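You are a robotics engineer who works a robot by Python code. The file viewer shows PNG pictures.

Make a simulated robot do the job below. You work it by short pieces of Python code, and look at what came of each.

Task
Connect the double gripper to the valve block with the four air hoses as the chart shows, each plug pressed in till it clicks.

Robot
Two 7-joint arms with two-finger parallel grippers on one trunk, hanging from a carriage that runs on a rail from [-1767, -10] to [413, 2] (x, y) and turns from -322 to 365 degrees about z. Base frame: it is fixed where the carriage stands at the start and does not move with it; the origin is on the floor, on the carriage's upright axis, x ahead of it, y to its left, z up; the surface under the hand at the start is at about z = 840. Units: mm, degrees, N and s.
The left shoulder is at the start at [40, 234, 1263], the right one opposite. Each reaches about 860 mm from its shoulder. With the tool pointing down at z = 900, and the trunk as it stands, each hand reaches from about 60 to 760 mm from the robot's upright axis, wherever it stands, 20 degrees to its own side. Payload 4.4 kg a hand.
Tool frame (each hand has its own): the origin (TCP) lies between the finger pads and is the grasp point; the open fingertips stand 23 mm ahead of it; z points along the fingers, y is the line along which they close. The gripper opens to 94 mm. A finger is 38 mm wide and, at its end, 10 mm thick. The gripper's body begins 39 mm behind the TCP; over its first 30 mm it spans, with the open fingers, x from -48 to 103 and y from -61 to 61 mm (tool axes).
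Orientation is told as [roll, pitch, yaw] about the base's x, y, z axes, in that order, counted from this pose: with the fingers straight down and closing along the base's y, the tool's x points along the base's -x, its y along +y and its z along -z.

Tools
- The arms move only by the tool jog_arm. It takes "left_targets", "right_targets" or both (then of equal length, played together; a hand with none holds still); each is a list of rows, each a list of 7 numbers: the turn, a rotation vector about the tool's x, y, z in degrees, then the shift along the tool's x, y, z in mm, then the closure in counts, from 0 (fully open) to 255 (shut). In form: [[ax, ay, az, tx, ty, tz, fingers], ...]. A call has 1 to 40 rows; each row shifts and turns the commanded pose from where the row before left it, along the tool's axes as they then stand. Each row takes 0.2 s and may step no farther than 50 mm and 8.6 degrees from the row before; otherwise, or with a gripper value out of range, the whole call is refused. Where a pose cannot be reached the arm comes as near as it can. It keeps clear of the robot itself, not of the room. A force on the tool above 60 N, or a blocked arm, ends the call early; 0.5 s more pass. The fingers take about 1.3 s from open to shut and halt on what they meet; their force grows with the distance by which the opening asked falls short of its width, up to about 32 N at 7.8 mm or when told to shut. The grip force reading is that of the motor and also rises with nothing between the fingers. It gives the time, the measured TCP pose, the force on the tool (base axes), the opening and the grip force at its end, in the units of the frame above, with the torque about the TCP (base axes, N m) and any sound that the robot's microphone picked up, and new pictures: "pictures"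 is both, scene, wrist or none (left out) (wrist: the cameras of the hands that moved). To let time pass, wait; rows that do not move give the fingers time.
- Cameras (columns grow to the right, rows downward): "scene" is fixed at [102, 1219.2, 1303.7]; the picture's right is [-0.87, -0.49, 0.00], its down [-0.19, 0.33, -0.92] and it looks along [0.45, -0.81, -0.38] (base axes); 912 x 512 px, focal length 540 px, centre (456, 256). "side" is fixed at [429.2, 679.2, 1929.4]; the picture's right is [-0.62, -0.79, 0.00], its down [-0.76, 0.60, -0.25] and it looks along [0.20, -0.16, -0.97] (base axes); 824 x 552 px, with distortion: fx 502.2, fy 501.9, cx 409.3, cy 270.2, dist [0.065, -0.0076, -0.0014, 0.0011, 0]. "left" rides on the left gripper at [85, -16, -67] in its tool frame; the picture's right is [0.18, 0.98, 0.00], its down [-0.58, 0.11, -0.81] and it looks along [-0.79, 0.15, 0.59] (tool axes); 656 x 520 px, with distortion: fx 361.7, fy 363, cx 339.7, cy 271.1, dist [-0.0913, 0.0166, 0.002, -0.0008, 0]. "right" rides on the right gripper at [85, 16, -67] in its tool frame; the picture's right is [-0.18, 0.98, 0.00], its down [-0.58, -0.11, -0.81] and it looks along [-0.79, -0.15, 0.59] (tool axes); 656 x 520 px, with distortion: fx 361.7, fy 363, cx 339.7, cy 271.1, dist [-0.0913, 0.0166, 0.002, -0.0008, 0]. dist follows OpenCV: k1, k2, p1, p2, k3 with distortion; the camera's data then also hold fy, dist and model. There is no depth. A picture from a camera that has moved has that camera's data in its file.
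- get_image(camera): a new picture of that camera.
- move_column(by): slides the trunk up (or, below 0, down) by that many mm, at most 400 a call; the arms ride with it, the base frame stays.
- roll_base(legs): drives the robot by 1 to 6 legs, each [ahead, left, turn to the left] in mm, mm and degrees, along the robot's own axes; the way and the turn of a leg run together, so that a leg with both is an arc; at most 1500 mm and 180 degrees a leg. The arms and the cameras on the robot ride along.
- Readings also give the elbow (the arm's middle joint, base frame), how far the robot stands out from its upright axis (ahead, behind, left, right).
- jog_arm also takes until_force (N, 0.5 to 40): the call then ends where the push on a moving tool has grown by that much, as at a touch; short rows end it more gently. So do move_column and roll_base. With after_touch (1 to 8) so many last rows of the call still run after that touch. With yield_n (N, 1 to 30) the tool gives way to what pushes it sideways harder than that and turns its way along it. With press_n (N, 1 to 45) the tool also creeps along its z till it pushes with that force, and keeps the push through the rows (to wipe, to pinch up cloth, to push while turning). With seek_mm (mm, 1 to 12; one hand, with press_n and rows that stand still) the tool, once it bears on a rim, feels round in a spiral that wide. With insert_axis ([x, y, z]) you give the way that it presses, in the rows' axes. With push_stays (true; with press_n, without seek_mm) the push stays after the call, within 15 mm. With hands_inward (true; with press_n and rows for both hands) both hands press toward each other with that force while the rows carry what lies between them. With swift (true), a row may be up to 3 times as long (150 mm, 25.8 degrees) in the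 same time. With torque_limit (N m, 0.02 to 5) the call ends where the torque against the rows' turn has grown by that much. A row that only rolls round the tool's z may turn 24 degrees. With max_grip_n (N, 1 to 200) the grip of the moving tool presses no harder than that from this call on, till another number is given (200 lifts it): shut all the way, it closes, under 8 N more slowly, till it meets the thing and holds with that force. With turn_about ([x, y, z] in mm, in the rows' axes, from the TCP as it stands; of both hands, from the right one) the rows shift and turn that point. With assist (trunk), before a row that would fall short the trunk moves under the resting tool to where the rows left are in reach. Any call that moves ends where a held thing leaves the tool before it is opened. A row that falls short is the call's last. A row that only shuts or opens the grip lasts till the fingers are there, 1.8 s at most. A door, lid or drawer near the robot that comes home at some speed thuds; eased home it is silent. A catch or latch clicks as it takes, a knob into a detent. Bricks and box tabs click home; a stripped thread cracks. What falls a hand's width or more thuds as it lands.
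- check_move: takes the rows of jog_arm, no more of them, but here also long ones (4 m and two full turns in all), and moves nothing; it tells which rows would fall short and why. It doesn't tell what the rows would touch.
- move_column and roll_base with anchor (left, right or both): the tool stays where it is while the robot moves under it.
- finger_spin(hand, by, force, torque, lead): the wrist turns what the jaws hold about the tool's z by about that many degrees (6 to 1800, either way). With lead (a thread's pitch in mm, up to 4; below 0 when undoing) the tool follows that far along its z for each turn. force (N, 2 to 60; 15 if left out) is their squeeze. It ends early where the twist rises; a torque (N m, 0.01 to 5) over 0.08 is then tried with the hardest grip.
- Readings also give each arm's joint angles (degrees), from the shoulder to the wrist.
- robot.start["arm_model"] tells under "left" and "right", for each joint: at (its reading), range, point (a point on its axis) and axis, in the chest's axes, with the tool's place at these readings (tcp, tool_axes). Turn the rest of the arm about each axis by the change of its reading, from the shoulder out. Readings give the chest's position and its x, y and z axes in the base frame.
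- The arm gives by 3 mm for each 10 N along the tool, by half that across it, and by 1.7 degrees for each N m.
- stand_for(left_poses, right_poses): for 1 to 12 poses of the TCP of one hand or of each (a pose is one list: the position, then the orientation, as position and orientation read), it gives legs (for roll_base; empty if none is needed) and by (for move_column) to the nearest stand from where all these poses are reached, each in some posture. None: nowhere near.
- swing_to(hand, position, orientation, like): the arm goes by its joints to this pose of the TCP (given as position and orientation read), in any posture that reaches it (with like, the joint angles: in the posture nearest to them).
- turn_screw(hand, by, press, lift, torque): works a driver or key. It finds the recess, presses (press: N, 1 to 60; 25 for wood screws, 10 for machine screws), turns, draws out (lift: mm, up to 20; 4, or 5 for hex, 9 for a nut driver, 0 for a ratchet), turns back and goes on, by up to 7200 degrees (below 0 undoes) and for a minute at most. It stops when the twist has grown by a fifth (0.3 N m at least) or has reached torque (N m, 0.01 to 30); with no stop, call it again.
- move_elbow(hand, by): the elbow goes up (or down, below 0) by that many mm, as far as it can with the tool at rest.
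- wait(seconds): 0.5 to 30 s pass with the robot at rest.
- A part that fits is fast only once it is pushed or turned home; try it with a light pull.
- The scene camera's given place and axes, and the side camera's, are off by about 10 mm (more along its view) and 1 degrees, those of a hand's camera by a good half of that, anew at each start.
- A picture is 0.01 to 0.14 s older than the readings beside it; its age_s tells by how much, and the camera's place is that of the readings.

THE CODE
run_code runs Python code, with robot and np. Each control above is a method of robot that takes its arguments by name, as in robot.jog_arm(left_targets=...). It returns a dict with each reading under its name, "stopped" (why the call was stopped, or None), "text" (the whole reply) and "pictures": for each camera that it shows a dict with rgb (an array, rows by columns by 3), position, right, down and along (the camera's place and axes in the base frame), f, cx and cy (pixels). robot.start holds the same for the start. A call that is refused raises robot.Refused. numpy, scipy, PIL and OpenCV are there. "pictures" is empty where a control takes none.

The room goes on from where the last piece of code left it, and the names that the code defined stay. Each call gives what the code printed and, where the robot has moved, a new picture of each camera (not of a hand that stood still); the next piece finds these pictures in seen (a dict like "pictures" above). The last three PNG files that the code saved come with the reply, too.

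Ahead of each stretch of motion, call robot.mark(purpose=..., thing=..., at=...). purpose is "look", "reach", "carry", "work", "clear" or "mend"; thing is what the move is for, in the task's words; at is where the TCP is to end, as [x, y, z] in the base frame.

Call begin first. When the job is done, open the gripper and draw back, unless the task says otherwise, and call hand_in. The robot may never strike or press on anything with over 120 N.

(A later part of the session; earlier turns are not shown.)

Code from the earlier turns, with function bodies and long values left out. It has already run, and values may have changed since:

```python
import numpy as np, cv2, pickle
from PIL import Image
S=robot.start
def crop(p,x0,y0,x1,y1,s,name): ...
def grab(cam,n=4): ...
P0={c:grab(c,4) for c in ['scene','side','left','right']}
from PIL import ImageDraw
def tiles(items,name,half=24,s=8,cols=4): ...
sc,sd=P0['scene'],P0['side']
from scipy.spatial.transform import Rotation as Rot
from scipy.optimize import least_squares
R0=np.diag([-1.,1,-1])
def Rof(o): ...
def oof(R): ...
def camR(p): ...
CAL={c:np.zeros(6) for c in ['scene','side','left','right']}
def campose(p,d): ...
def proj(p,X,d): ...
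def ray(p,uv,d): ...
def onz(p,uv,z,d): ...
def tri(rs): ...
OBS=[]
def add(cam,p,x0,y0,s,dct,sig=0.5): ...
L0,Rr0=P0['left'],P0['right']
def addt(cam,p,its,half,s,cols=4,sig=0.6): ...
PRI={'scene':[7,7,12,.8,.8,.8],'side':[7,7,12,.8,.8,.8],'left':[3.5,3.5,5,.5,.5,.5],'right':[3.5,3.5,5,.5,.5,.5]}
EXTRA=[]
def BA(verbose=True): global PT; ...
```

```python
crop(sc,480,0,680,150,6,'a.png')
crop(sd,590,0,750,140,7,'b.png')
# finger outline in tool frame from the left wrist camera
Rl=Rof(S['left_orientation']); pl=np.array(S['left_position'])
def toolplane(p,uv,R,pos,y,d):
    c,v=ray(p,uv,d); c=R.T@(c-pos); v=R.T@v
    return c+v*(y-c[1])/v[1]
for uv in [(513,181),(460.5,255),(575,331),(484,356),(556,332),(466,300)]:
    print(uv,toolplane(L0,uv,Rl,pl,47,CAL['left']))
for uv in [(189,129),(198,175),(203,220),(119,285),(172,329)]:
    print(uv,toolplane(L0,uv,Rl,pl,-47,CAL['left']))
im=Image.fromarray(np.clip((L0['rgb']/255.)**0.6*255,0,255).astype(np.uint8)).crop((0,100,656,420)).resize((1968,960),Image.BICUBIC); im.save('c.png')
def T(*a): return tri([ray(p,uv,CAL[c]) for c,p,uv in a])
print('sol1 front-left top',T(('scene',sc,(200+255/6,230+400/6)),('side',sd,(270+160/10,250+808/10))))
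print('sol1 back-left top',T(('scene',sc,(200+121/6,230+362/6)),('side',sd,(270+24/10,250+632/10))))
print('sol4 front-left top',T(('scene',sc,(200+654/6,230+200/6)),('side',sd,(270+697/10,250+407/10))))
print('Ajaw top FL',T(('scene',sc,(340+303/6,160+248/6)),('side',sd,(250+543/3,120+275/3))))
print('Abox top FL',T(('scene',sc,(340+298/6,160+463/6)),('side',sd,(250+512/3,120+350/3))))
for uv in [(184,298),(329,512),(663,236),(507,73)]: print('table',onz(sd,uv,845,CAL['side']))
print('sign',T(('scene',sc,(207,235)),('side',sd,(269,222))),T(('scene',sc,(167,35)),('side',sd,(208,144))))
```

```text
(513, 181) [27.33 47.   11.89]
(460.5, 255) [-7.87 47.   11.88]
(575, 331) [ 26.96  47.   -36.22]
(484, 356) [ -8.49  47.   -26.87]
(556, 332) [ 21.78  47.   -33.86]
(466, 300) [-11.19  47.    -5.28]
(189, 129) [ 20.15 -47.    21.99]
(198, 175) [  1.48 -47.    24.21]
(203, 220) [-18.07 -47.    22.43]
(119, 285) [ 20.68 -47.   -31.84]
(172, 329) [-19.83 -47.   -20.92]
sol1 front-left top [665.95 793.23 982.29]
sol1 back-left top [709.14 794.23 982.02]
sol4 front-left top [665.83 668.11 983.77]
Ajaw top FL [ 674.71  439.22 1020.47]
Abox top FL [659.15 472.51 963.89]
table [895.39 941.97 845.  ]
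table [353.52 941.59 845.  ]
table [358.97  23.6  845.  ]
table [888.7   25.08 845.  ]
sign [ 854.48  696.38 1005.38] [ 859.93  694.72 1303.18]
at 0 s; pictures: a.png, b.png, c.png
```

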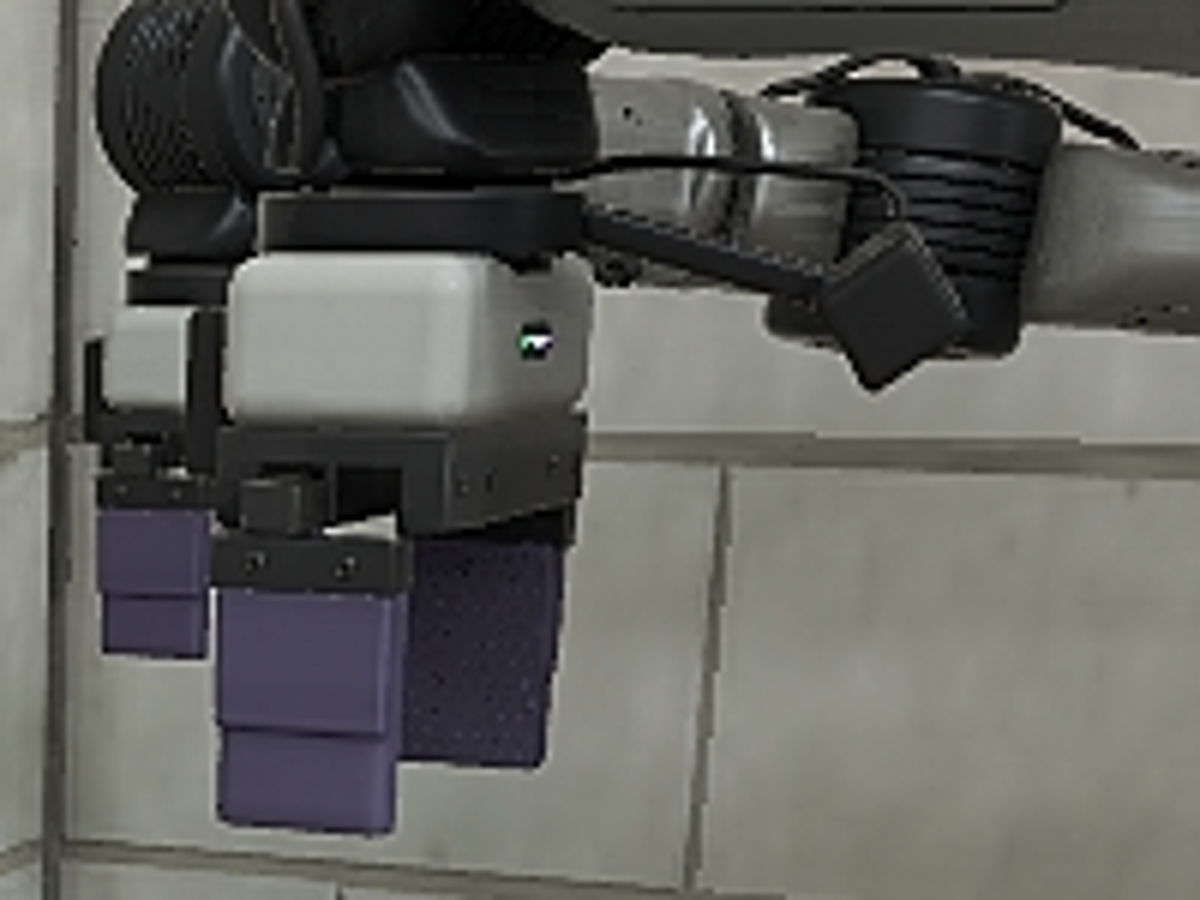

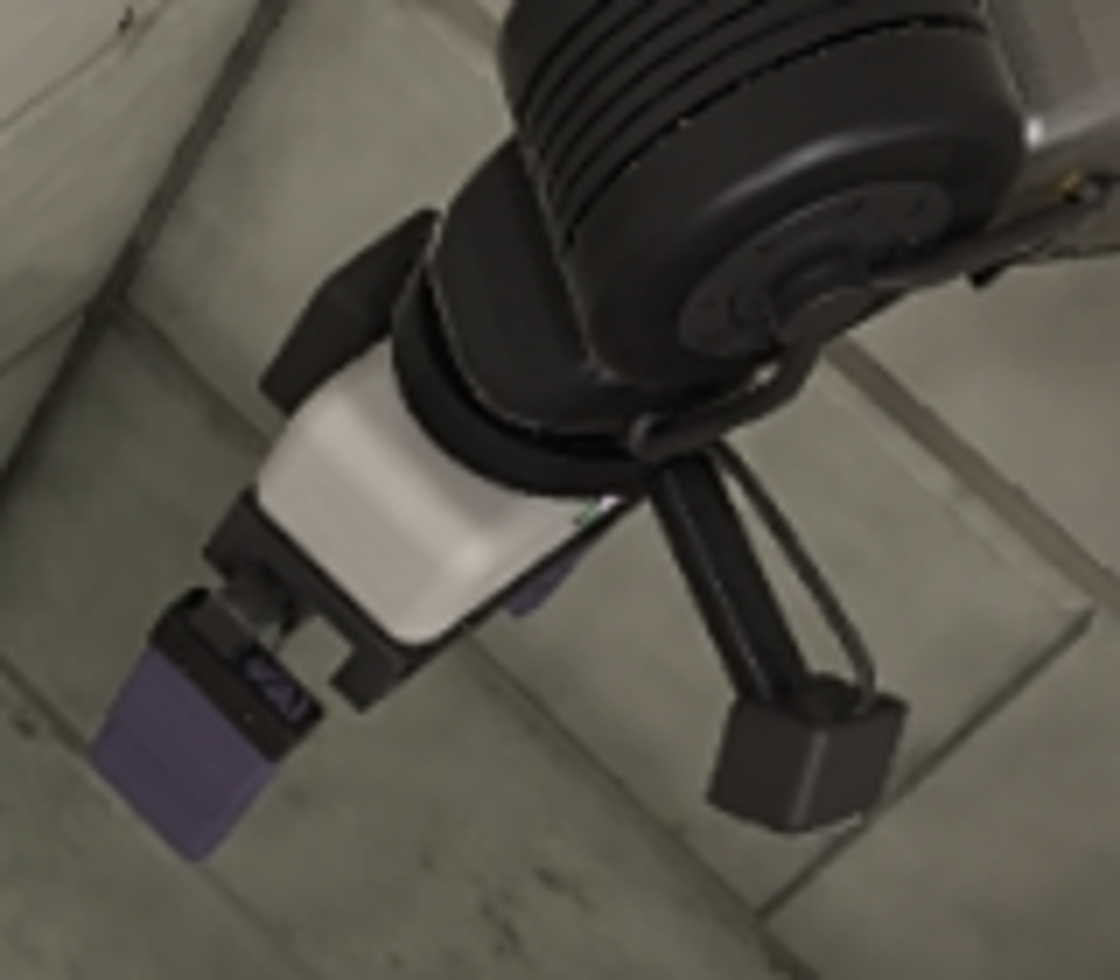

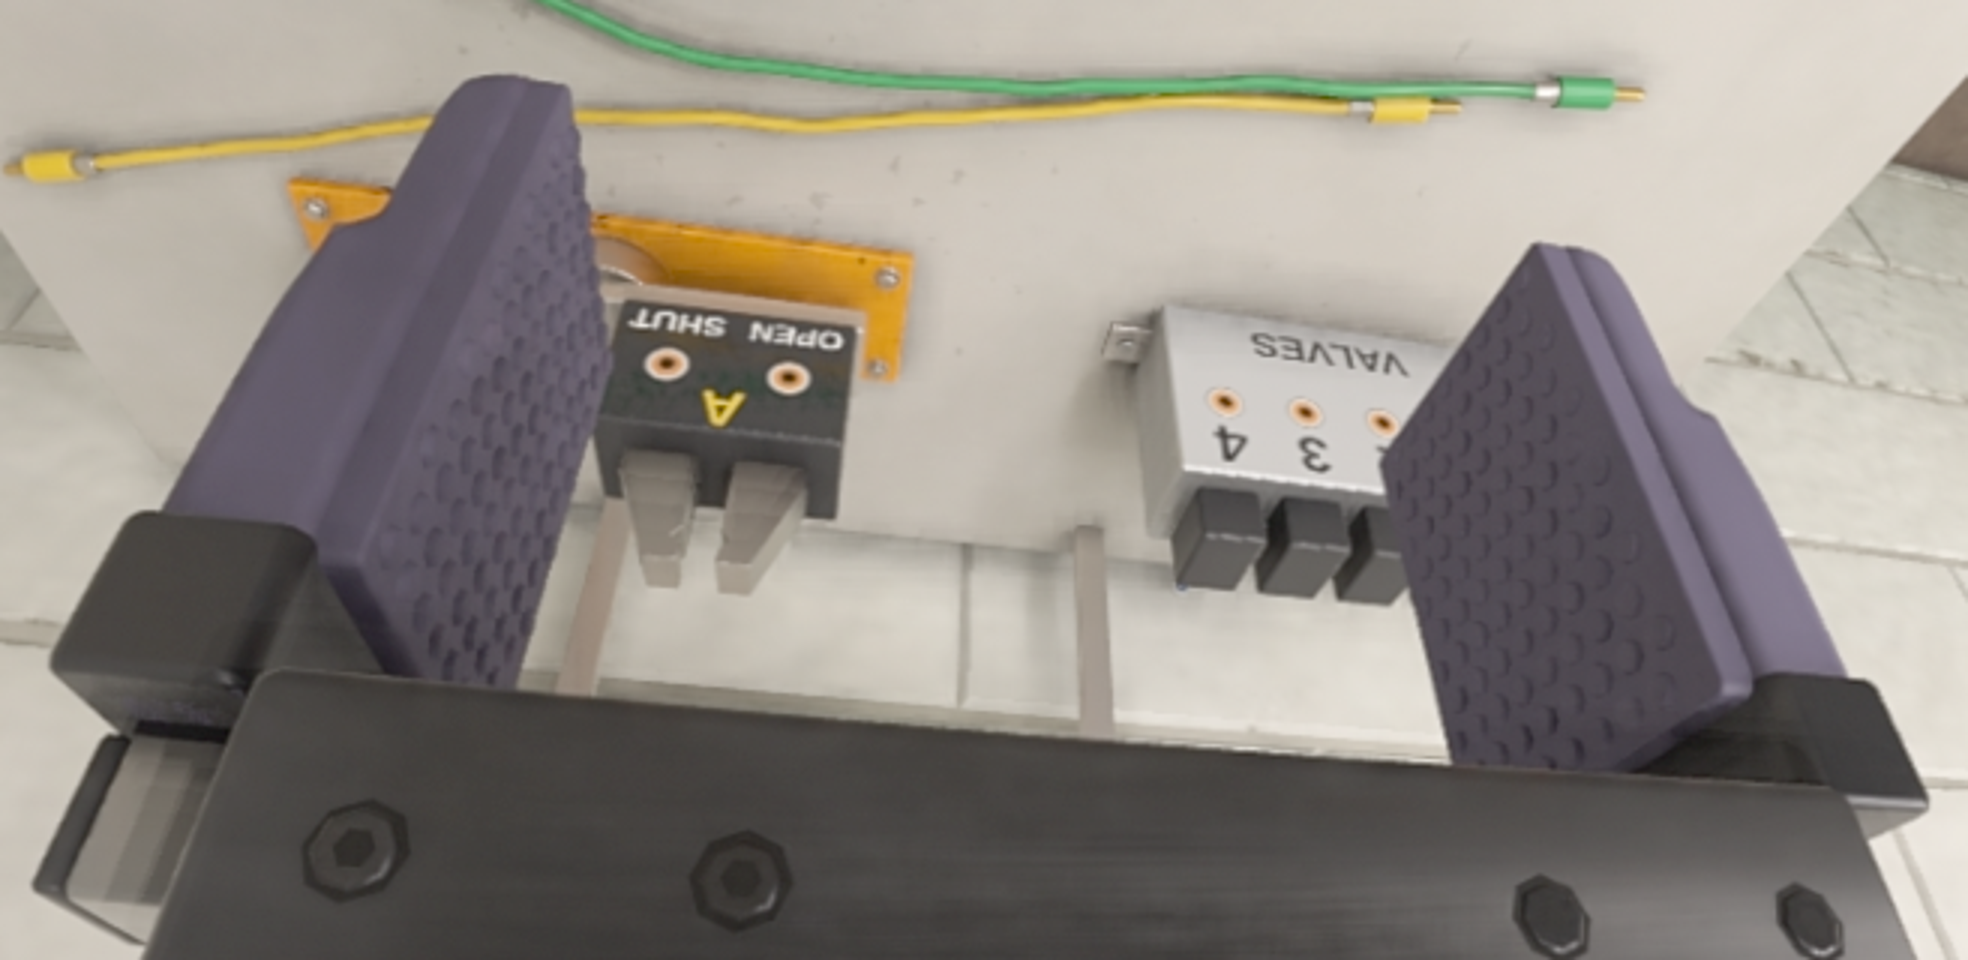

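```python
def bright(p,g=0.55):
    q=dict(p); q['rgb']=np.clip((p['rgb']/255.)**g*255,0,255).astype(np.uint8); return q
Lb,Rb=bright(L0),bright(Rr0)
tiles([(Lb,186,132,'L1'),(Lb,202,218,'L2'),(Lb,515,185,'L3'),(Lb,463,254,'L4'),(Rb,174,192,'R1'),(Rb,224,264,'R2'),(Rb,515,141,'R3'),(Rb,495,230,'R4')],'a.png',half=20,s=9)
crop(bright(sc,.7),485,40,585,145,11,'b.png')
crop(bright(sd,.7),595,20,665,130,10,'c.png')
pr=np.array(S['right_position']); Rr=Rof(S['right_orientation'])
for nm,pp,RR,cam in[('left',pl,Rl,L0),('right',pr,Rr,Rr0)]:
    for y in(-47,47):
        for x in(18,-18):
            X=pp+RR@[x,y,23]; print(nm,x,y,proj(cam,X,CAL[nm]),proj(sc,X,CAL['scene']),proj(sd,X,CAL['side']))
```

```text
left 18 -47 [190.82 133.48] [565.46 132.71] [564.9  338.94]
left -18 -47 [203.33 218.74] [542.   130.72] [548.55 319.94]
left 18 47 [487.88 180.46] [542.71 143.26] [516.88 378.26]
left -18 47 [443.95 248.87] [517.28 140.83] [500.79 358.52]
right 18 -47 [190.2  193.22] [529.4  107.39] [659.6  87.9]
right -18 -47 [234.38 260.48] [514.83 106.46] [644.78  73.42]
right 18 47 [491.45 149.86] [512.94 112.1 ] [617.97 119.11]
right -18 47 [477.41 232.87] [497.66 111.04] [603.37 104.22]
at 0 s; pictures: a.png, b.png, c.png
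```

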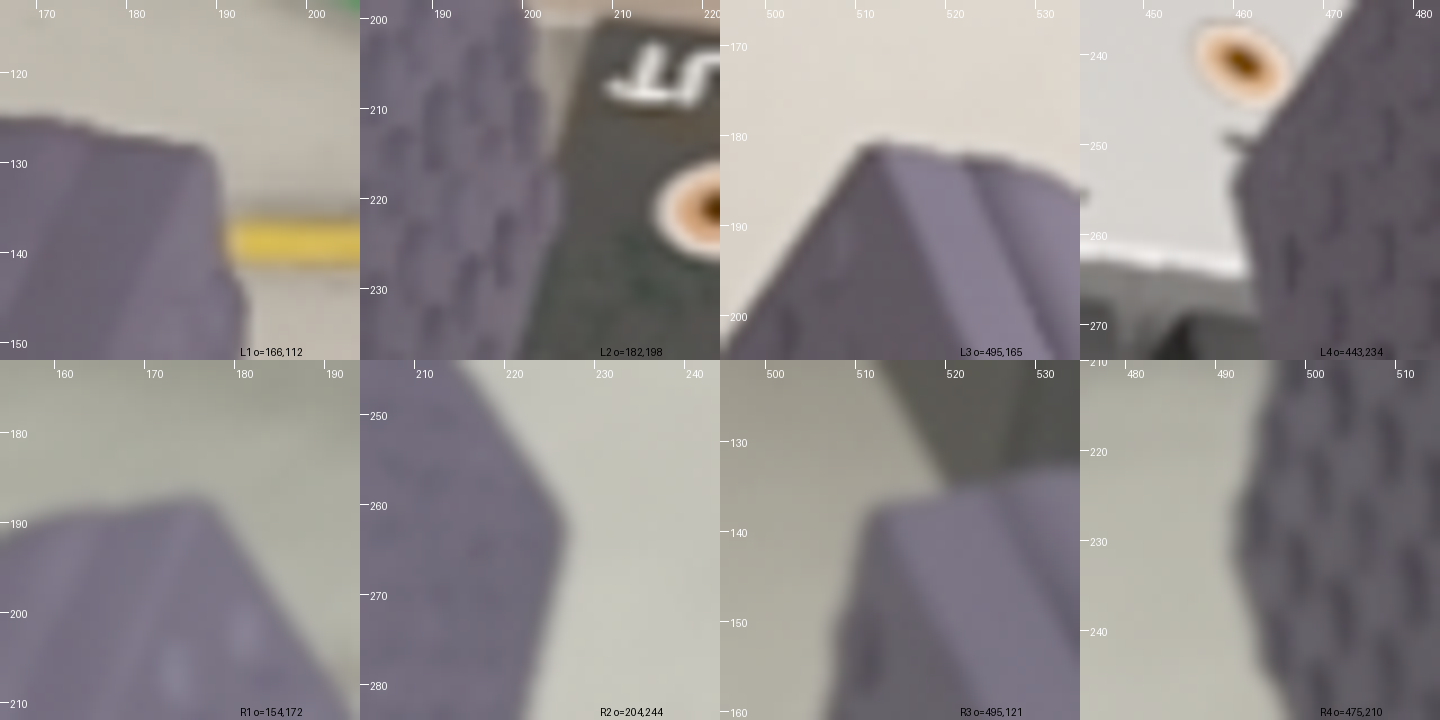

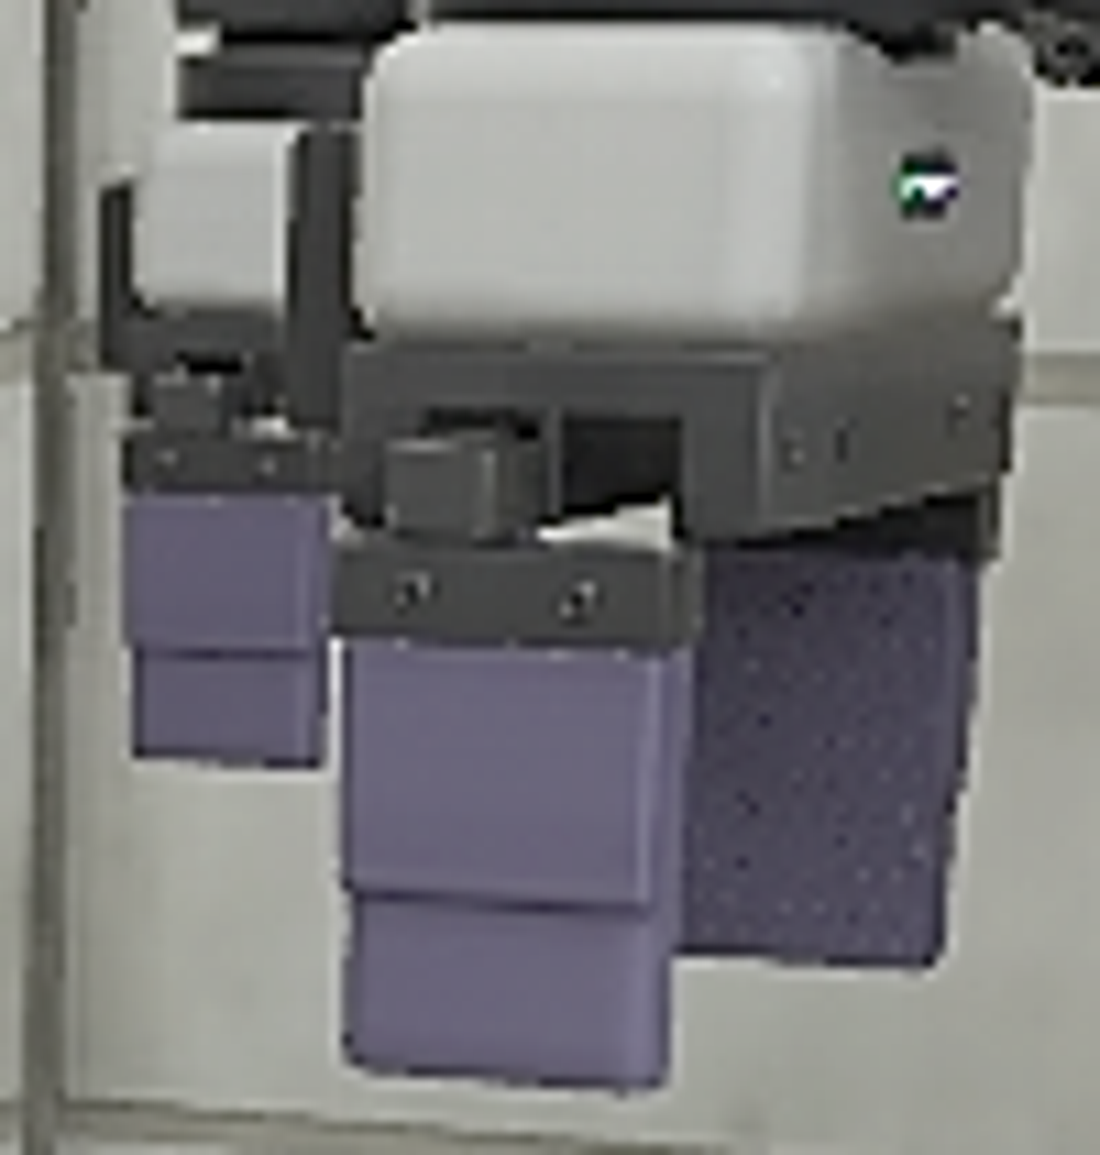

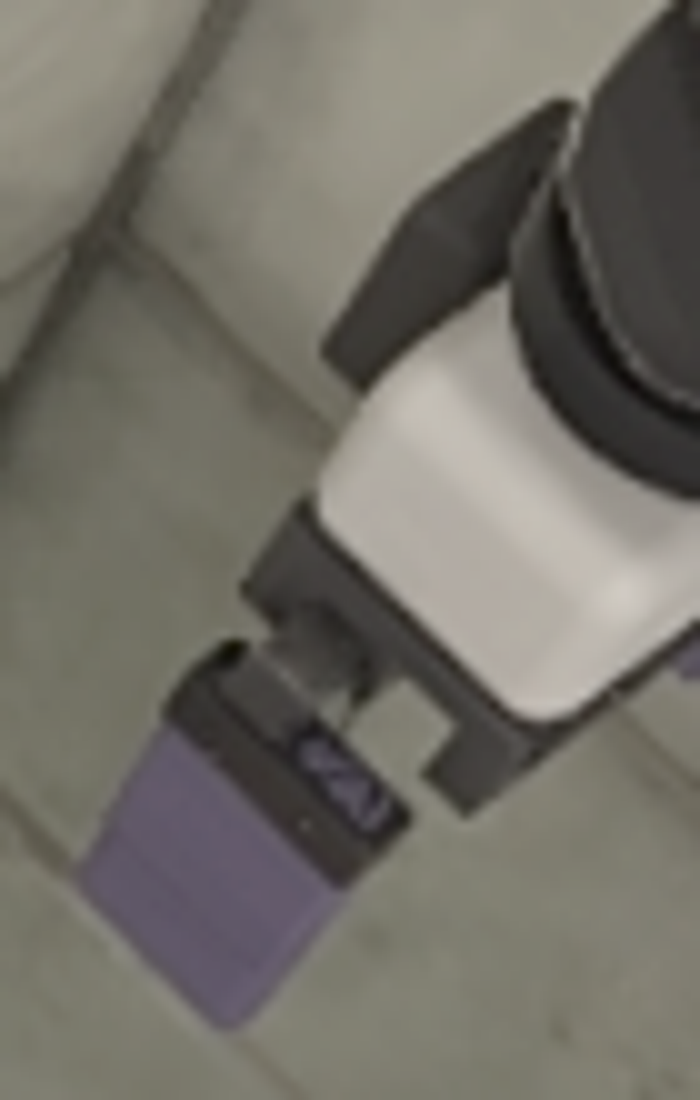

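```python
KN=[]  # known points: cam,pic,X,uv,sigma
w=17.7
for (x,y),uv in {(w,-47):(189.5,128.3),(-w,-47):(203.8,220),(w,47):(511.5,180),(-w,47):(459.7,254)}.items(): KN.append(('left',L0,pl+Rl@[x,y,23],np.array(uv),2.5))
for (x,y),uv in {(w,-47):(176.5,186.5),(-w,-47):(227.5,262),(w,47):(511.5,137),(-w,47):(491.5,231)}.items(): KN.append(('right',Rr0,pr+Rr@[x,y,23],np.array(uv),2.5))
for (x,y),uv in {(-w,53):(516.4,137.1),(w,47):(545.7,139.1),(w,-53):(569.5,128)}.items(): KN.append(('scene',sc,pl+Rl@[x,y,23],np.array(uv),1.0))
for (x,y),uv in {(-w,53):(497.1,108.8),(w,47):(514.3,110)}.items(): KN.append(('scene',sc,pr+Rr@[x,y,23],np.array(uv),1.0))
for (x,y),uv in {(-w,55):(602.7,108),(w,55):(618,123.5)}.items(): KN.append(('side',sd,pr+Rr@[x,y,23],np.array(uv),1.5))
EXTRA.append(lambda C,Q:np.concatenate([(proj(p,X,C[c])-uv)/s for c,p,X,uv,s in KN]))
BA()
for c,p,X,uv,s in KN: print(c,proj(p,X,CAL[c])-uv)
# black part on the hand's far side
for uv in [(595+32.2,20+35),(595+41,20+21),(595+56,20+10)]:
    c,v=ray(sd,uv,CAL['side']); c=Rr.T@(c-pr); v=Rr.T@v
    print([c+v*(x-c[0])/v[0] for x in(-48,-44,-38)])
for uv in [(485+102/11,40+368/11),(485+102/11,40+185/11)]:
    c,v=ray(sc,uv,CAL['scene']); c=Rr.T@(c-pr); v=Rr.T@v
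    print([c+v*(x-c[0])/v[0] for x in(-48,-44,-38)])
```

```text
scene [-7.38  3.21 10.48  0.26  0.1   0.26] +- [2.49 1.76 4.46 0.11 0.15 0.22]
side [ 0.67  0.67  7.67 -0.37 -0.33 -0.36] +- [4.14 4.32 3.44 0.24 0.25 0.17]
left [-3.81 -0.34  8.08 -0.19  0.15 -0.09] +- [0.57 0.66 0.79 0.21 0.15 0.14]
right [-1.6  -1.18 11.28  0.55  0.23 -0.36] +- [0.89 0.71 0.88 0.29 0.33 0.23]
AO [661.11 441.89 923.79] +- [1.82 1.16 1.7 ] maxres 0.1
AS [661.16 387.88 923.8 ] +- [1.78 1.18 1.71] maxres 0.4
BO [662.41 297.11 923.78] +- [1.61 1.55 1.71] maxres 0.2
BS [662.62 243.14 923.79] +- [1.54 1.38 1.7 ] maxres 0.3
V1 [659.63 775.59 904.53] +- [2.35 2.24 1.91] maxres 0.2
V2 [659.47 733.39 904.49] +- [2.18 2.03 1.92] maxres 0.4
V3 [659.57 691.2  904.51] +- [2.1  1.85 1.92] maxres 0.3
V4 [659.66 649.5  904.55] +- [2.03 1.68 1.92] maxres 0.3
bBL [728.24 481.26 848.09] +- [2.33 1.42 2.11] maxres 0.5
bFL [662.42 480.61 848.11] +- [1.99 1.34 2.09] maxres 0.5
bFR [664.15 204.58 848.07] +- [1.78 1.57 2.08] maxres 0.7
bL [409.83 680.94 851.59] +- [1.56 1.84 1.98] maxres 0.3
bLt [399.63 705.28 853.62] +- [1.58 1.96 1.96] maxres 0.4
bR [522.56  76.57 847.16] +- [1.77 2.37 1.96] maxres 0.2
gL [498.3  765.85 846.83] +- [1.87 2.26 1.93] maxres 0.3
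gLt [493.26 791.7  846.18] +- [1.89 2.38 2.02] maxres 0.2
gR [468.11 166.57 846.14] +- [1.54 2.08 2.47] maxres 0.3
gRt [455.91 142.85 845.55] +- [1.68 2.5  2.67] maxres 0.1
rL [399.24 821.86 847.11] +- [1.77 2.57 1.86] maxres 0.3
rLt [398.76 847.68 846.01] +- [1.83 2.7  1.91] maxres 0.7
rR [419.52 200.87 847.02] +- [1.53 2.08 1.95] maxres 0.2
rRt [420.68 173.92 846.58] +- [1.62 2.39 2.61] maxres 0.2
vBL [659.78 801.67 841.33] +- [2.55 2.47 2.45] maxres 0.4
vBR [661.77 624.68 839.4 ] +- [2.16 1.7  2.31] maxres 0.3
vTL [659.55 802.45 949.04] +- [2.4  2.34 1.97] maxres 0.5
vTR [661.63 624.74 947.29] +- [2.01 1.52 1.85] maxres 0.7
yL [523.68 689.47 847.46] +- [1.83 1.89 1.94] maxres 0.5
yLt [517.19 715.05 846.68] +- [1.84 2.01 2.07] maxres 0.4
yR [656.92  82.58 847.26] +- [1.82 1.77 1.96] maxres 0.4
yRt [663.5   56.02 845.2 ] +- [1.93 1.9  2.5 ] maxres 0.4
left [1.67 0.79]
left [ 0.4  -0.24]
left [-2.01  0.87]
left [-0.06 -1.96]
right [1.11 0.51]
right [-0.71 -1.55]
right [-0.62  1.48]
right [ 0.12 -0.61]
scene [1.88 0.23]
scene [-0.29 -0.22]
scene [-0.    0.01]
scene [ 1.11 -0.06]
scene [ 0.24 -0.6 ]
side [-0.05 -0.12]
side [-0.85 -0.79]
[array([-48.  ,   8.36, -40.44]), array([-44.  ,  19.63, -53.81]), array([-38.  ,  36.54, -73.87])]
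[array([-48.  ,   8.93, -72.42]), array([-44.  ,  20.19, -85.19]), array([ -38.  ,   37.09, -104.34])]
[array([-48.  , -21.31, -72.31]), array([-44.  ,  -9.47, -85.08]), array([ -38.  ,    8.28, -104.24])]
[array([-48.  ,  12.45, -45.87]), array([-44.  ,  20.95, -46.44]), array([-38.  ,  33.69, -47.29])]
[array([-48.  ,  14.37, -80.04]), array([-44.  ,  22.85, -80.35]), array([-38.  ,  35.57, -80.82])]
at 0 s; pictures: none, as the robot has not moved
```

```python
AM=S['arm_model']
def fk(h,q):
    m=AM[h]; R=np.eye(3); t=np.zeros(3); pts=[]
    for i in range(7):
        a=np.array(m['axis'][i]); a=a/np.linalg.norm(a); p=np.array(m['point'][i])
        pts.append(R@p+t)
        Ri=Rot.from_rotvec(a*np.radians(q[i]-m['at'][i])).as_matrix()
        t=R@(p-Ri@p)+t; R=R@Ri
    return R@np.array(m['tcp'])+t,R@np.array(m['tool_axes']).T,np.array(pts)
def Rz(a): return Rot.from_euler('z',a,degrees=True).as_matrix()
def ik(h,p,R,stand,q0):
    x0,th,dz=stand; c=np.array([x0,0,1262.8+dz]); B=Rz(th)
    pp=B.T@(p-c); RR=B.T@R; rg=np.array(AM[h]['range'])
    def f(q):
        a,b,_=fk(h,q); return np.r_[a-pp,Rot.from_matrix(b@RR.T).as_rotvec()*300,(q-q0)*0.01]
    s=least_squares(f,np.clip(q0,rg[:,0]+4,rg[:,1]-4),bounds=(rg[:,0]+3,rg[:,1]-3))
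    return s.x,np.linalg.norm(s.fun[:6]),fk(h,s.x)[2]@B.T+c
TILT=11.
def Rg(yaw,t=TILT): return Rof([0,-t,yaw])
print(Rg(0))
def dirof(n):
    d=PT[n+'t']-PT[n]; return np.degrees(np.arctan2(d[1],d[0]))
PT['bRt']=onz(sd,(576+(1335%360)/9,177+(469%360)/9),846.5,CAL['side'])
YAW={n:dirof(n) for n in['gL','yL','bL','rL','gR','yR','bR','rR']}; print(YAW)
def u(a): return np.array([np.cos(np.radians(a)),np.sin(np.radians(a)),0])
poses={'left':[],'right':[]}
for n,y in YAW.items():
    p=PT[n]-u(y)*17; p[2]=867; poses['left' if n[1]=='L' else 'right'].append((n,p,Rg(y)))
for n in['V1','V2','V3','V4','AO','AS','BO','BS']:
    poses['left' if n[0]=='V' else 'right'].append((n,PT[n]+[-30,0,19.5],Rg(0)))
r=robot.stand_for(left_poses=[list(map(float,np.r_[p,oof(R)])) for n,p,R in poses['left']],right_poses=[list(map(float,np.r_[p,oof(R)])) for n,p,R in poses['right']])
print(r['text'])
for uv in[(775,152),(890,162)]:
    c,v=ray(sc,uv,CAL['scene']); print([c+v*(y-c[1])/v[1] for y in(150,100,0,-100)])
```

```text
[[-0.98  0.    0.19]
 [ 0.    1.    0.  ]
 [-0.19  0.   -0.98]]
{'gL': np.float64(101.02562209226213), 'yL': np.float64(104.22942081410339), 'bL': np.float64(112.7246860840821), 'rL': np.float64(91.06981213123998), 'gR': np.float64(-117.23159595481661), 'yR': np.float64(-76.07788375613377), 'bR': np.float64(-83.31266732700122), 'rR': np.float64(-87.53529785220961)}
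legs: [[370.0, 2.0, 0.0], [0.0, 0.0, 30.0]]
by: -200.0
[array([  80.37,  150.  , 1111.12]), array([  78.86,  100.  , 1102.41]), array([  75.84,    0.  , 1084.99]), array([  72.82, -100.  , 1067.56])]
[array([ -78.21,  150.  , 1110.21]), array([ -87.17,  100.  , 1101.46]), array([-105.07,    0.  , 1083.95]), array([-122.98, -100.  , 1066.44])]
at 0 s; pictures: scene, side
```

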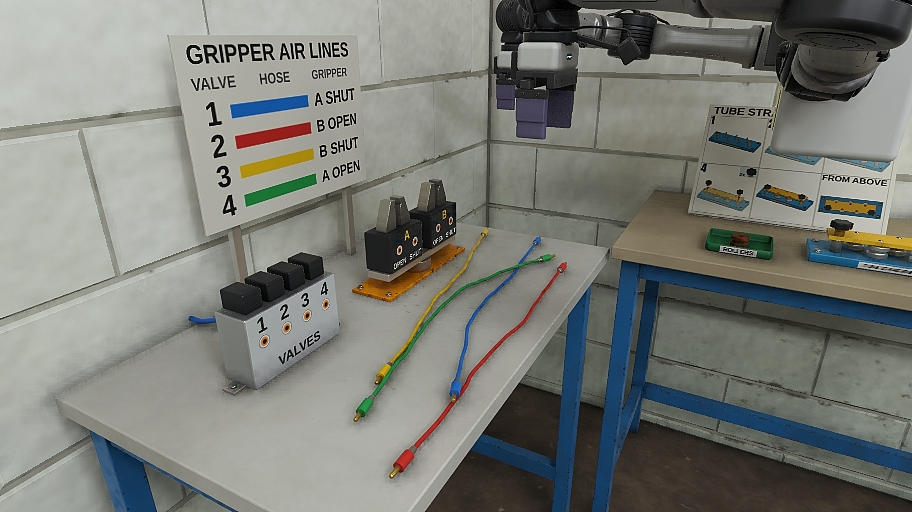

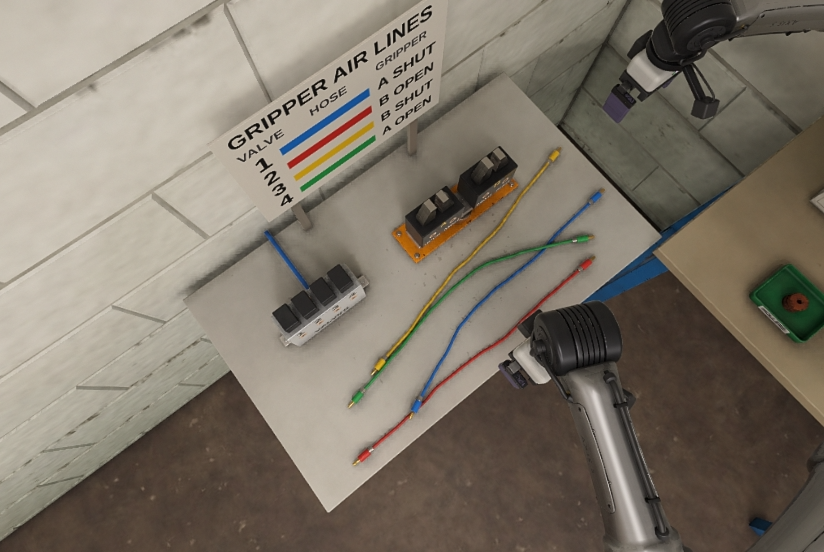

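```python
for uv in[(562,120),(640,175)]: print('floor',onz(sd,uv,0,CAL['side']))
for uv in[(657,254),(823,112)]: print('tan table',onz(sd,uv,840,CAL['side']))
for uv in[(611,249),(657,191)]: print('tan table sc',onz(sc,uv,840,CAL['scene']))
def evalstand(st,verbose=False):
    worst=0; mm=1e9; out=[]
    for h in['left','right']:
        q=np.array(AM[h]['at']); rg=np.array(AM[h]['range'])
        for n,p,R in poses[h]:
            qq,e,pts=ik(h,p,R,st,q); q=qq
            worst=max(worst,e); m=np.minimum(qq-rg[:,0],rg[:,1]-qq); mm=min(mm,m.min())
            if verbose: print(h,n,'%.1f'%e,qq.round(0),'elbow',pts[3].round(0))
            if n[0] in 'VAB': out.append(qq[3])
    return worst,mm,min(out)
for st in[(370,30,-200),(370,30,-100),(400,30,-50),(340,20,-100),(370,15,-100),(370,45,-100),(300,20,-120)]:
    print(st,evalstand(st))
evalstand((370,25,-100),True)
```

```text
floor [ 939.73 -520.28    0.  ]
floor [ 558.55 -598.94    0.  ]
tan table [343.3   61.21 840.  ]
tan table [ 362.02 -463.69  840.  ]
tan table sc [359.75  29.98 840.  ]
tan table sc [ 356.9  -539.32  840.  ]
(370, 30, -200) (np.float64(17.534765564629787), np.float64(3.0000000000000036), np.float64(61.283516088067245))
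(370, 30, -100) (np.float64(17.82195234700434), np.float64(3.000000000000199), np.float64(59.46018611841188))
(400, 30, -50) (np.float64(29.670382713623262), np.float64(3.000000000000014), np.float64(61.674265183316166))
(340, 20, -100) (np.float64(67.40882631367401), np.float64(3.000000000000007), np.float64(64.82282809844827))
(370, 15, -100) (np.float64(104.55433259483551), np.float64(3.0000000000000036), np.float64(73.2672117500375))
(370, 45, -100) (np.float64(0.010439305224885533), np.float64(3.000000000000014), np.float64(30.504742114908744))
(300, 20, -120) (np.float64(58.24076558245777), np.float64(3.0000000000003837), np.float64(57.95805674192017))
left gL 0.0 [ 14.  71. -16.  88.  61. -87.  80.] elbow [ 215.  573. 1043.]
left yL 0.0 [ 13.  69. -17. 102.  58. -93.  96.] elbow [ 217.  569. 1028.]
left bL 0.0 [ 10. 100. -43. 112.  75. -60. 112.] elbow [ 164.  574. 1207.]
left rL 0.0 [ 14.  91. -39.  82.  84. -60.  62.] elbow [ 173.  580. 1159.]
left V1 0.0 [ 55.  62. -46.  65.  76. -85. -29.] elbow [ 328.  593. 1069.]
left V2 0.0 [ 51.  66. -46.  77.  77. -84. -20.] elbow [ 303.  593. 1069.]
left V3 0.0 [ 48.  68. -46.  87.  78. -83. -12.] elbow [ 287.  593. 1071.]
left V4 0.0 [ 46.  69. -46.  96.  77. -82.  -5.] elbow [ 277.  593. 1072.]
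right gR 0.0 [  50.   -9.  -91.  116. -113.  112.   85.] elbow [723.   2. 928.]
right yR 0.0 [  64.   18.  -92.  125. -110.  106.   29.] elbow [ 840. -133. 1003.]
right bR 0.0 [  57.    3.  -97.  131. -111.  112.   58.] elbow [782. -53. 953.]
right rR 4.9 [  52.  -20.  -96.  107. -113.  112.   60.] elbow [679.  59. 948.]
right AO 47.1 [  80.  -20.  -90.   73. -110.   91.  -63.] elbow [ 744.   89. 1106.]
right AS 3.6 [  80.  -20.  -90.   76. -110.   96.  -60.] elbow [ 743.   89. 1102.]
right BO 0.0 [  79.   -8.  -90.   99. -109.  100.  -49.] elbow [ 795.   34. 1092.]
right BS 0.0 [  78.   -2.  -91.  110. -109.  102.  -44.] elbow [ 818.   -1. 1087.]
at 0 s; pictures: none, as the robot has not moved
```

```python
import time
AX={h:np.array(AM[h]['axis'])/np.linalg.norm(AM[h]['axis'],axis=1)[:,None] for h in AM}
def fkj(h,q):
    m=AM[h]; R=np.eye(3); t=np.zeros(3); pts=np.zeros((7,3)); ax=np.zeros((7,3))
    for i in range(7):
        a=AX[h][i]; p=np.array(m['point'][i]); pts[i]=R@p+t; ax[i]=R@a
        Ri=cv2.Rodrigues(a*np.radians(q[i]-m['at'][i]))[0]
        t=R@(p-Ri@p)+t; R=R@Ri
    return R@np.array(m['tcp'])+t,R@np.array(m['tool_axes']).T,pts,ax
def ik2(h,pp,RR,q,fix=None,it=25):
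    q=q.copy()
    for k in range(it):
        a,b,pts,ax=fkj(h,q)
        e=np.r_[pp-a,cv2.Rodrigues(RR@b.T)[0].ravel()*300]
        if np.linalg.norm(e)<0.3: break
        J=np.vstack([np.cross(ax,a-pts).T,ax.T*300])
        if fix is not None: J[:,fix]=0
        dq=J.T@np.linalg.solve(J@J.T+25*np.eye(6),e)
        q+=np.degrees(dq)*min(1,0.5/np.abs(dq).max())
    return q,np.linalg.norm(e),pts
BOX=[([660,215,840],[730,470,965]),([675,235,840],[715,450,1016]),([660,624,840],[725,802,978]),([855,280,840],[900,700,1303]),([895,-2000,0],[2000,2000,3000]),([-2000,-600,0],[2000,950,840])]
def clear(pts):
    X=np.vstack([np.linspace(pts[1],pts[3],6),np.linspace(pts[3],pts[4],3),np.linspace(pts[4],pts[5],5)])
    return min(np.linalg.norm(np.maximum(np.maximum(np.array(a)-X,X-np.array(b)),0),axis=1).min() for a,b in BOX)-55
def sweep(h,p,R,st):
    x0,th,dz=st; c=np.array([x0,0,1262.8+dz]); B=Rz(th); pp=B.T@(p-c); RR=B.T@R; rg=np.array(AM[h]['range'])
    q=np.array([50,60,-46,80,76,-85,0.]) if h=='left' else np.array([80,0,-90,90,-100,100,-20.])
    q,e,_=ik2(h,pp,RR,q,it=60); out=[]
    if e>1: return out
    for sg in(1,-1):
        qq=q.copy()
        for k in range(0 if sg==1 else 1,10):
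            if k: qq[2]+=sg*7
            qq,e,pts=ik2(h,pp,RR,qq,2)
            if e>1: break
            qw=(qq+180)%360-180
            m=np.minimum(qw-rg[:,0],rg[:,1]-qw).min(); W=pts@B.T+c
            if m>2: out.append((m,clear(W),qw,W[3]))
    return out
def score(st,hs=('left','right'),verbose=False):
    res={}
    for h in hs:
        for n,p,R in poses[h]:
            if not verbose and n in('gL','yL','V2','V3','BO','bR'): continue
            o=sweep(h,p,R,st)
            if not o: res[n]=-1; continue
            b=max(o,key=lambda a:min(a[0],a[1]/4)); res[n]=int(min(b[0],b[1]/4))
            if verbose: print(n,len(o),'margin %.0f clear %.0f'%b[:2],b[2].round(0),b[3].round(0),'clear range %.0f..%.0f'%(min(a[1] for a in o),max(a[1] for a in o)))
    return res
t0=time.time()
for x0 in(330,400):
    for th in(30,40,50):
        for dz in(-100,0,70):
            print((x0,th,dz),score((x0,th,dz)))
print(time.time()-t0)
```

```text
(330, 30, -100) {'bL': 32, 'rL': 32, 'V1': 16, 'V4': 16, 'gR': 14, 'yR': 8, 'rR': 7, 'AO': -1, 'AS': 10, 'BS': 14}
(330, 30, 0) {'bL': 32, 'rL': 32, 'V1': 16, 'V4': 16, 'gR': 17, 'yR': 12, 'rR': 11, 'AO': -1, 'AS': 10, 'BS': 14}
(330, 30, 70) {'bL': 32, 'rL': 32, 'V1': 16, 'V4': 16, 'gR': 21, 'yR': 12, 'rR': 13, 'AO': -1, 'AS': 8, 'BS': 14}
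(330, 40, -100) {'bL': 32, 'rL': 32, 'V1': 16, 'V4': 16, 'gR': 14, 'yR': 3, 'rR': 7, 'AO': 13, 'AS': 14, 'BS': 14}
(330, 40, 0) {'bL': 32, 'rL': 32, 'V1': -1, 'V4': 16, 'gR': 14, 'yR': 8, 'rR': 11, 'AO': 13, 'AS': 14, 'BS': 11}
(330, 40, 70) {'bL': 32, 'rL': 32, 'V1': -1, 'V4': 16, 'gR': 19, 'yR': 12, 'rR': 18, 'AO': 11, 'AS': 14, 'BS': 12}
(330, 50, -100) {'bL': 32, 'rL': 32, 'V1': -1, 'V4': 16, 'gR': 14, 'yR': -5, 'rR': 13, 'AO': 14, 'AS': 14, 'BS': 12}
(330, 50, 0) {'bL': 32, 'rL': 32, 'V1': -1, 'V4': 16, 'gR': 14, 'yR': 7, 'rR': 14, 'AO': 14, 'AS': 14, 'BS': 9}
(330, 50, 70) {'bL': 32, 'rL': -1, 'V1': -1, 'V4': 16, 'gR': 17, 'yR': 12, 'rR': 15, 'AO': 14, 'AS': 14, 'BS': 9}
(400, 30, -100) {'bL': 32, 'rL': 32, 'V1': 16, 'V4': 16, 'gR': 7, 'yR': 7, 'rR': -1, 'AO': -1, 'AS': 5, 'BS': 9}
(400, 30, 0) {'bL': 32, 'rL': 32, 'V1': 16, 'V4': 16, 'gR': 13, 'yR': 3, 'rR': 5, 'AO': -1, 'AS': 5, 'BS': 7}
(400, 30, 70) {'bL': 32, 'rL': 32, 'V1': 16, 'V4': 16, 'gR': 18, 'yR': 12, 'rR': 8, 'AO': -1, 'AS': 4, 'BS': 9}
(400, 40, -100) {'bL': 32, 'rL': 32, 'V1': 16, 'V4': 16, 'gR': 8, 'yR': -4, 'rR': -1, 'AO': 9, 'AS': 11, 'BS': 13}
(400, 40, 0) {'bL': 32, 'rL': 32, 'V1': 16, 'V4': 16, 'gR': 11, 'yR': -1, 'rR': 7, 'AO': 8, 'AS': 11, 'BS': 8}
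(400, 40, 70) {'bL': 32, 'rL': 32, 'V1': 16, 'V4': 16, 'gR': 16, 'yR': 8, 'rR': 12, 'AO': 6, 'AS': 13, 'BS': 9}
(400, 50, -100) {'bL': 32, 'rL': 32, 'V1': 16, 'V4': 16, 'gR': 12, 'yR': -1, 'rR': 6, 'AO': 12, 'AS': 14, 'BS': 11}
(400, 50, 0) {'bL': 32, 'rL': 32, 'V1': -1, 'V4': 16, 'gR': 10, 'yR': -5, 'rR': 6, 'AO': 11, 'AS': 11, 'BS': 8}
(400, 50, 70) {'bL': 32, 'rL': 32, 'V1': -1, 'V4': 16, 'gR': 15, 'yR': 7, 'rR': 12, 'AO': 13, 'AS': 11, 'BS': 3}
8.975454807281494
at 0 s; pictures: none, as the robot has not moved
```

```python
for st in[(350,38,0),(360,38,30)]:
    print(st); score(st,verbose=True)
```

```text
(350, 38, 0)
gL 19 margin 36 clear 105 [ 45.  47. -49.  65.  51. -79.  74.] [ 240.  540. 1084.] clear range 83..105
yL 19 margin 34 clear 79 [  79.   51. -113.   80.   75.  -60.  104.] [ 266.  579. 1200.] clear range 55..79
bL 19 margin 35 clear 131 [ 29.  62. -47.  94.  54. -80. 101.] [ 129.  532. 1104.] clear range 34..131
rL 19 margin 42 clear 131 [ 37.  55. -40.  62.  56. -73.  51.] [ 182.  540. 1094.] clear range 93..131
V1 19 margin 25 clear 67 [ 66.  29. -52.  27.  66. -75. -46.] [ 390.  531. 1143.] clear range 67..67
V2 19 margin 37 clear 67 [ 59.  36. -52.  50.  66. -78. -32.] [ 337.  541. 1116.] clear range 67..67
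V3 19 margin 36 clear 67 [ 55.  40. -53.  64.  65. -79. -23.] [ 308.  543. 1104.] clear range 67..67
V4 19 margin 29 clear 67 [  87.   44. -118.   74.   99.  -51.  -10.] [ 319.  575. 1236.] clear range 67..67
gR 8 margin 20 clear 54 [  51.    5. -100.  113. -119.   95.   86.] [ 755.   18. 1024.] clear range 44..82
yR 10 margin 9 clear 30 [  42.   32.  -82.  123. -130.  106.   21.] [ 810. -153. 1017.] clear range -34..51
bR 8 margin 11 clear 55 [  47.   17. -101.  127. -128.  104.   54.] [ 785.  -62. 1009.] clear range 24..94
rR 5 margin 10 clear 48 [  45.   -7.  -98.  103. -125.  105.   58.] [ 682.   58. 1000.] clear range 33..71
AO 11 margin 10 clear 45 [  70.  -13.  -91.   64. -118.   90.  -63.] [ 718.  140. 1142.] clear range -10..59
AS 11 margin 14 clear 59 [  86.   -9. -113.   80.  -99.   74.  -49.] [ 760.  132. 1228.] clear range -13..59
BO 10 margin 17 clear 58 [ 101.   -6. -129.  102.  -94.   58.  -34.] [ 773.  118. 1315.] clear range 14..58
BS 10 margin 17 clear 46 [ 102.   -2. -130.  113. -101.   58.  -26.] [ 794.   96. 1322.] clear range 2..58
(360, 38, 30)
gL 19 margin 40 clear 105 [ 43.  46. -49.  63.  51. -75.  73.] [ 249.  534. 1104.] clear range 99..105
yL 19 margin 34 clear 79 [  75.   50. -113.   78.   74.  -57.  104.] [ 277.  576. 1215.] clear range 75..79
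bL 19 margin 39 clear 131 [ 27.  62. -47.  91.  52. -76. 100.] [ 137.  527. 1125.] clear range 61..131
rL 19 margin 46 clear 131 [ 36.  54. -40.  58.  56. -69.  49.] [ 194.  535. 1113.] clear range 110..131
V1 19 margin 21 clear 67 [ 65.  28. -52.  23.  67. -71. -49.] [ 404.  525. 1163.] clear range 67..67
V2 19 margin 40 clear 67 [ 57.  36. -53.  48.  66. -75. -34.] [ 343.  536. 1134.] clear range 67..67
V3 19 margin 39 clear 67 [ 53.  40. -54.  62.  65. -76. -24.] [ 313.  538. 1123.] clear range 67..67
V4 19 margin 39 clear 67 [ 50.  42. -55.  73.  64. -76. -16.] [ 293.  538. 1116.] clear range 67..67
gR 9 margin 16 clear 67 [  41.    5.  -95.  109. -128.   99.   80.] [ 731.  -11. 1008.] clear range 48..81
yR 11 margin 8 clear 51 [  34.   30.  -78.  120. -137.  107.   16.] [ 788. -165. 1014.] clear range -35..51
bR 8 margin 14 clear 57 [  45.   17. -103.  123. -132.  101.   53.] [ 783.  -65. 1026.] clear range 26..80
rR 5 margin 14 clear 56 [  43.   -8. -100.   99. -127.  101.   56.] [ 680.   54. 1019.] clear range 40..77
AO 10 margin 8 clear 50 [  68.  -15.  -93.   61. -120.   87.  -63.] [ 716.  141. 1157.] clear range 2..59
AS 10 margin 15 clear 57 [  78.   -8. -108.   78. -107.   79.  -50.] [ 765.  126. 1208.] clear range -5..59
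BO 10 margin 14 clear 58 [  98.   -9. -131.  100.  -96.   56.  -32.] [ 774.  129. 1324.] clear range 12..58
BS 10 margin 14 clear 46 [  99.   -5. -133.  111. -103.   56.  -23.] [ 794.  110. 1331.] clear range 1..58
at 0 s; pictures: none, as the robot has not moved
```

```python
from scipy.spatial.transform import Slerp
from scipy.interpolate import CubicSpline, PchipInterpolator
ST=dict(S)
def upd(r):
    for k,v in r.items():
        if k!='pictures': ST[k]=v
    return r
def cur(h): return np.array(ST[h+'_position'],float),Rof(ST[h+'_orientation'])
def show(r,hs=('left','right')):
    print('t',r.get('t'),'stopped:',r.get('stopped'))
    for h in hs: print(h,r[h+'_position'],r[h+'_orientation'],'F',r[h+'_wrist_force'],'M',r[h+'_moment'],'w',r[h+'_width'],'g',r[h+'_gripper_force'],'\n   q',r[h+'_joint angles'],'elbow',r[h+'_elbow'])
    known=set(S.keys())
    for k,v in r.items():
        if k not in known: print('  ',k,':',v)
def cnt(wd): return float(np.clip(255*(1-wd/94.),0,255))
GR={'left':0.,'right':0.}
def rows_from(p,R,seq):
    rows=[]
    for p2,R2,c in seq:
        rows.append([float(x) for x in np.r_[np.degrees(Rot.from_matrix(R.T@R2).as_rotvec()),R.T@(p2-p),c]]); p,R=p2,R2
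    return rows
def path(h,way,n,c=None,ts=None,ease=True):
    """way: list of (pos,[roll,pitch,yaw]); smooth curve from the present pose"""
    p,R=cur(h); K=np.array([np.r_[p,ST[h+'_orientation']]]+[np.r_[a,b] for a,b in way],float)
    if ts is None:
        d=np.maximum(np.linalg.norm(np.diff(K[:,:3],axis=0),axis=1)/50,np.linalg.norm(np.diff(K[:,3:],axis=0),axis=1)/8.6)+1e-6
        ts=np.r_[0,np.cumsum(d)]/d.sum()
    f=PchipInterpolator(ts,K) if len(K)>2 else (lambda s:K[0]+(K[1]-K[0])*s)
    s=np.arange(1,n+1)/n
    if ease: s=0.45*s+0.55*(3*s*s-2*s**3)
    c=GR[h] if c is None else c
    return rows_from(p,R,[(f(x)[:3],Rof(f(x)[3:]),c) for x in s])
def mx(rows): a=np.array(rows); return np.linalg.norm(a[:,:3],axis=1).max().round(1),np.linalg.norm(a[:,3:6],axis=1).max().round(1)
def jog(L=None,R=None,**k):
    a={}
    if L is not None: a['left_targets']=L; GR['left']=L[-1][6]
    if R is not None: a['right_targets']=R; GR['right']=R[-1][6]
    return upd(robot.jog_arm(**a,**k))
def chk(L=None,R=None):
    a={}
    if L is not None: a['left_targets']=L
    if R is not None: a['right_targets']=R
    print(robot.check_move(**a)['text'])
ZT=840.
def pickpose(c,yaw,h=0):
    p=np.array(c,float)-u(yaw)*16.8; p[2]=ZT+26.7+h; return p
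X0,TH=355.,38.
def rel(p): return Rz(-TH)@(p-[X0,1.7,0])
pL=rel(pickpose(PT['gL'],YAW['gL'],75)); pR=rel(pickpose(PT['gR'],YAW['gR'],75))
print(pL,pR)
Lr=path('left',[(pL,[0,-TILT,YAW['gL']-TH])],26,c=cnt(44))
Rw=path('right',[(pR,[0,-TILT,YAW['gR']-TH])],26,c=cnt(44))
print(mx(Lr),mx(Rw)); chk(Lr,Rw)
```

```text
[575.76 498.96 941.7 ] [205.89  67.32 941.7 ]
(np.float64(3.1), np.float64(16.0)) (np.float64(7.6), np.float64(22.0))
left hand would fall short: row 25, 26 (row 25: joint 1, 2 at its end (1 is at the shoulder); short by 8.0 mm and 1.0 degrees; another posture of the arm reaches the last pose; with assist the robot looks for a place from which the rows are in reach)
at 0 s; pictures: scene, side
```

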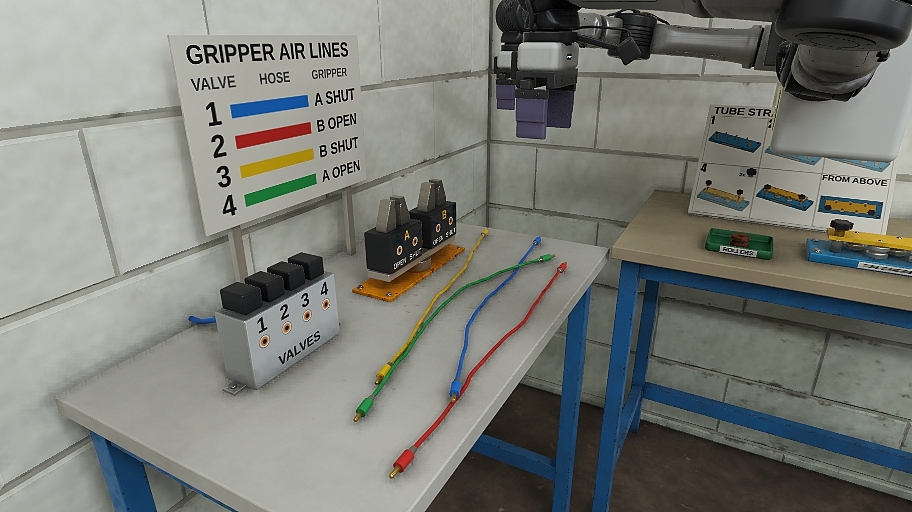

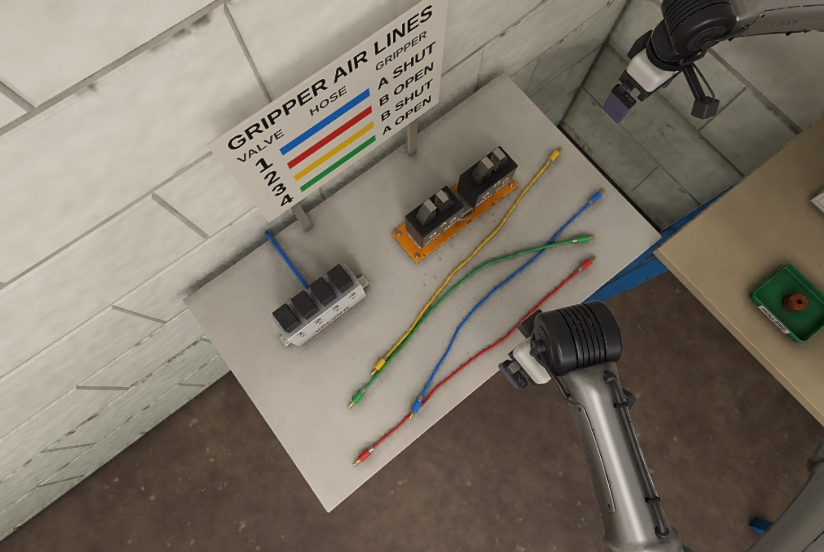

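```python
robot.mark(purpose='reach',thing='green hose, gripper-side plug',at=[float(x) for x in pR])
r=jog(R=Rw); show(r)
```

```text
t 5.6 stopped: None
left [369.3, 494.9, 1195.1] [0.0, -0.1, 0.0] F [-0.3, -0.4, 0.3] M [0.0, 0.01, -0.04] w 93.9 g 0.0 
   q [8.3, 100.8, -0.6, 115.0, 103.0, -92.4, 24.5] elbow [60.1, 600.3, 1337.5]
right [204.6, 66.2, 942.2] [0.2, -10.9, -155.4] F [-0.2, 0.3, 0.0] M [-0.02, 0.02, -0.02] w 43.9 g 0.0 
   q [61.9, 2.1, -99.1, 120.8, -108.3, 95.4, 96.0] elbow [368.7, -213.8, 1083.6]
   right joints allow a turn about the tool's z of : [80.0, -270.0]
at 6 s; pictures: scene, right, side
```

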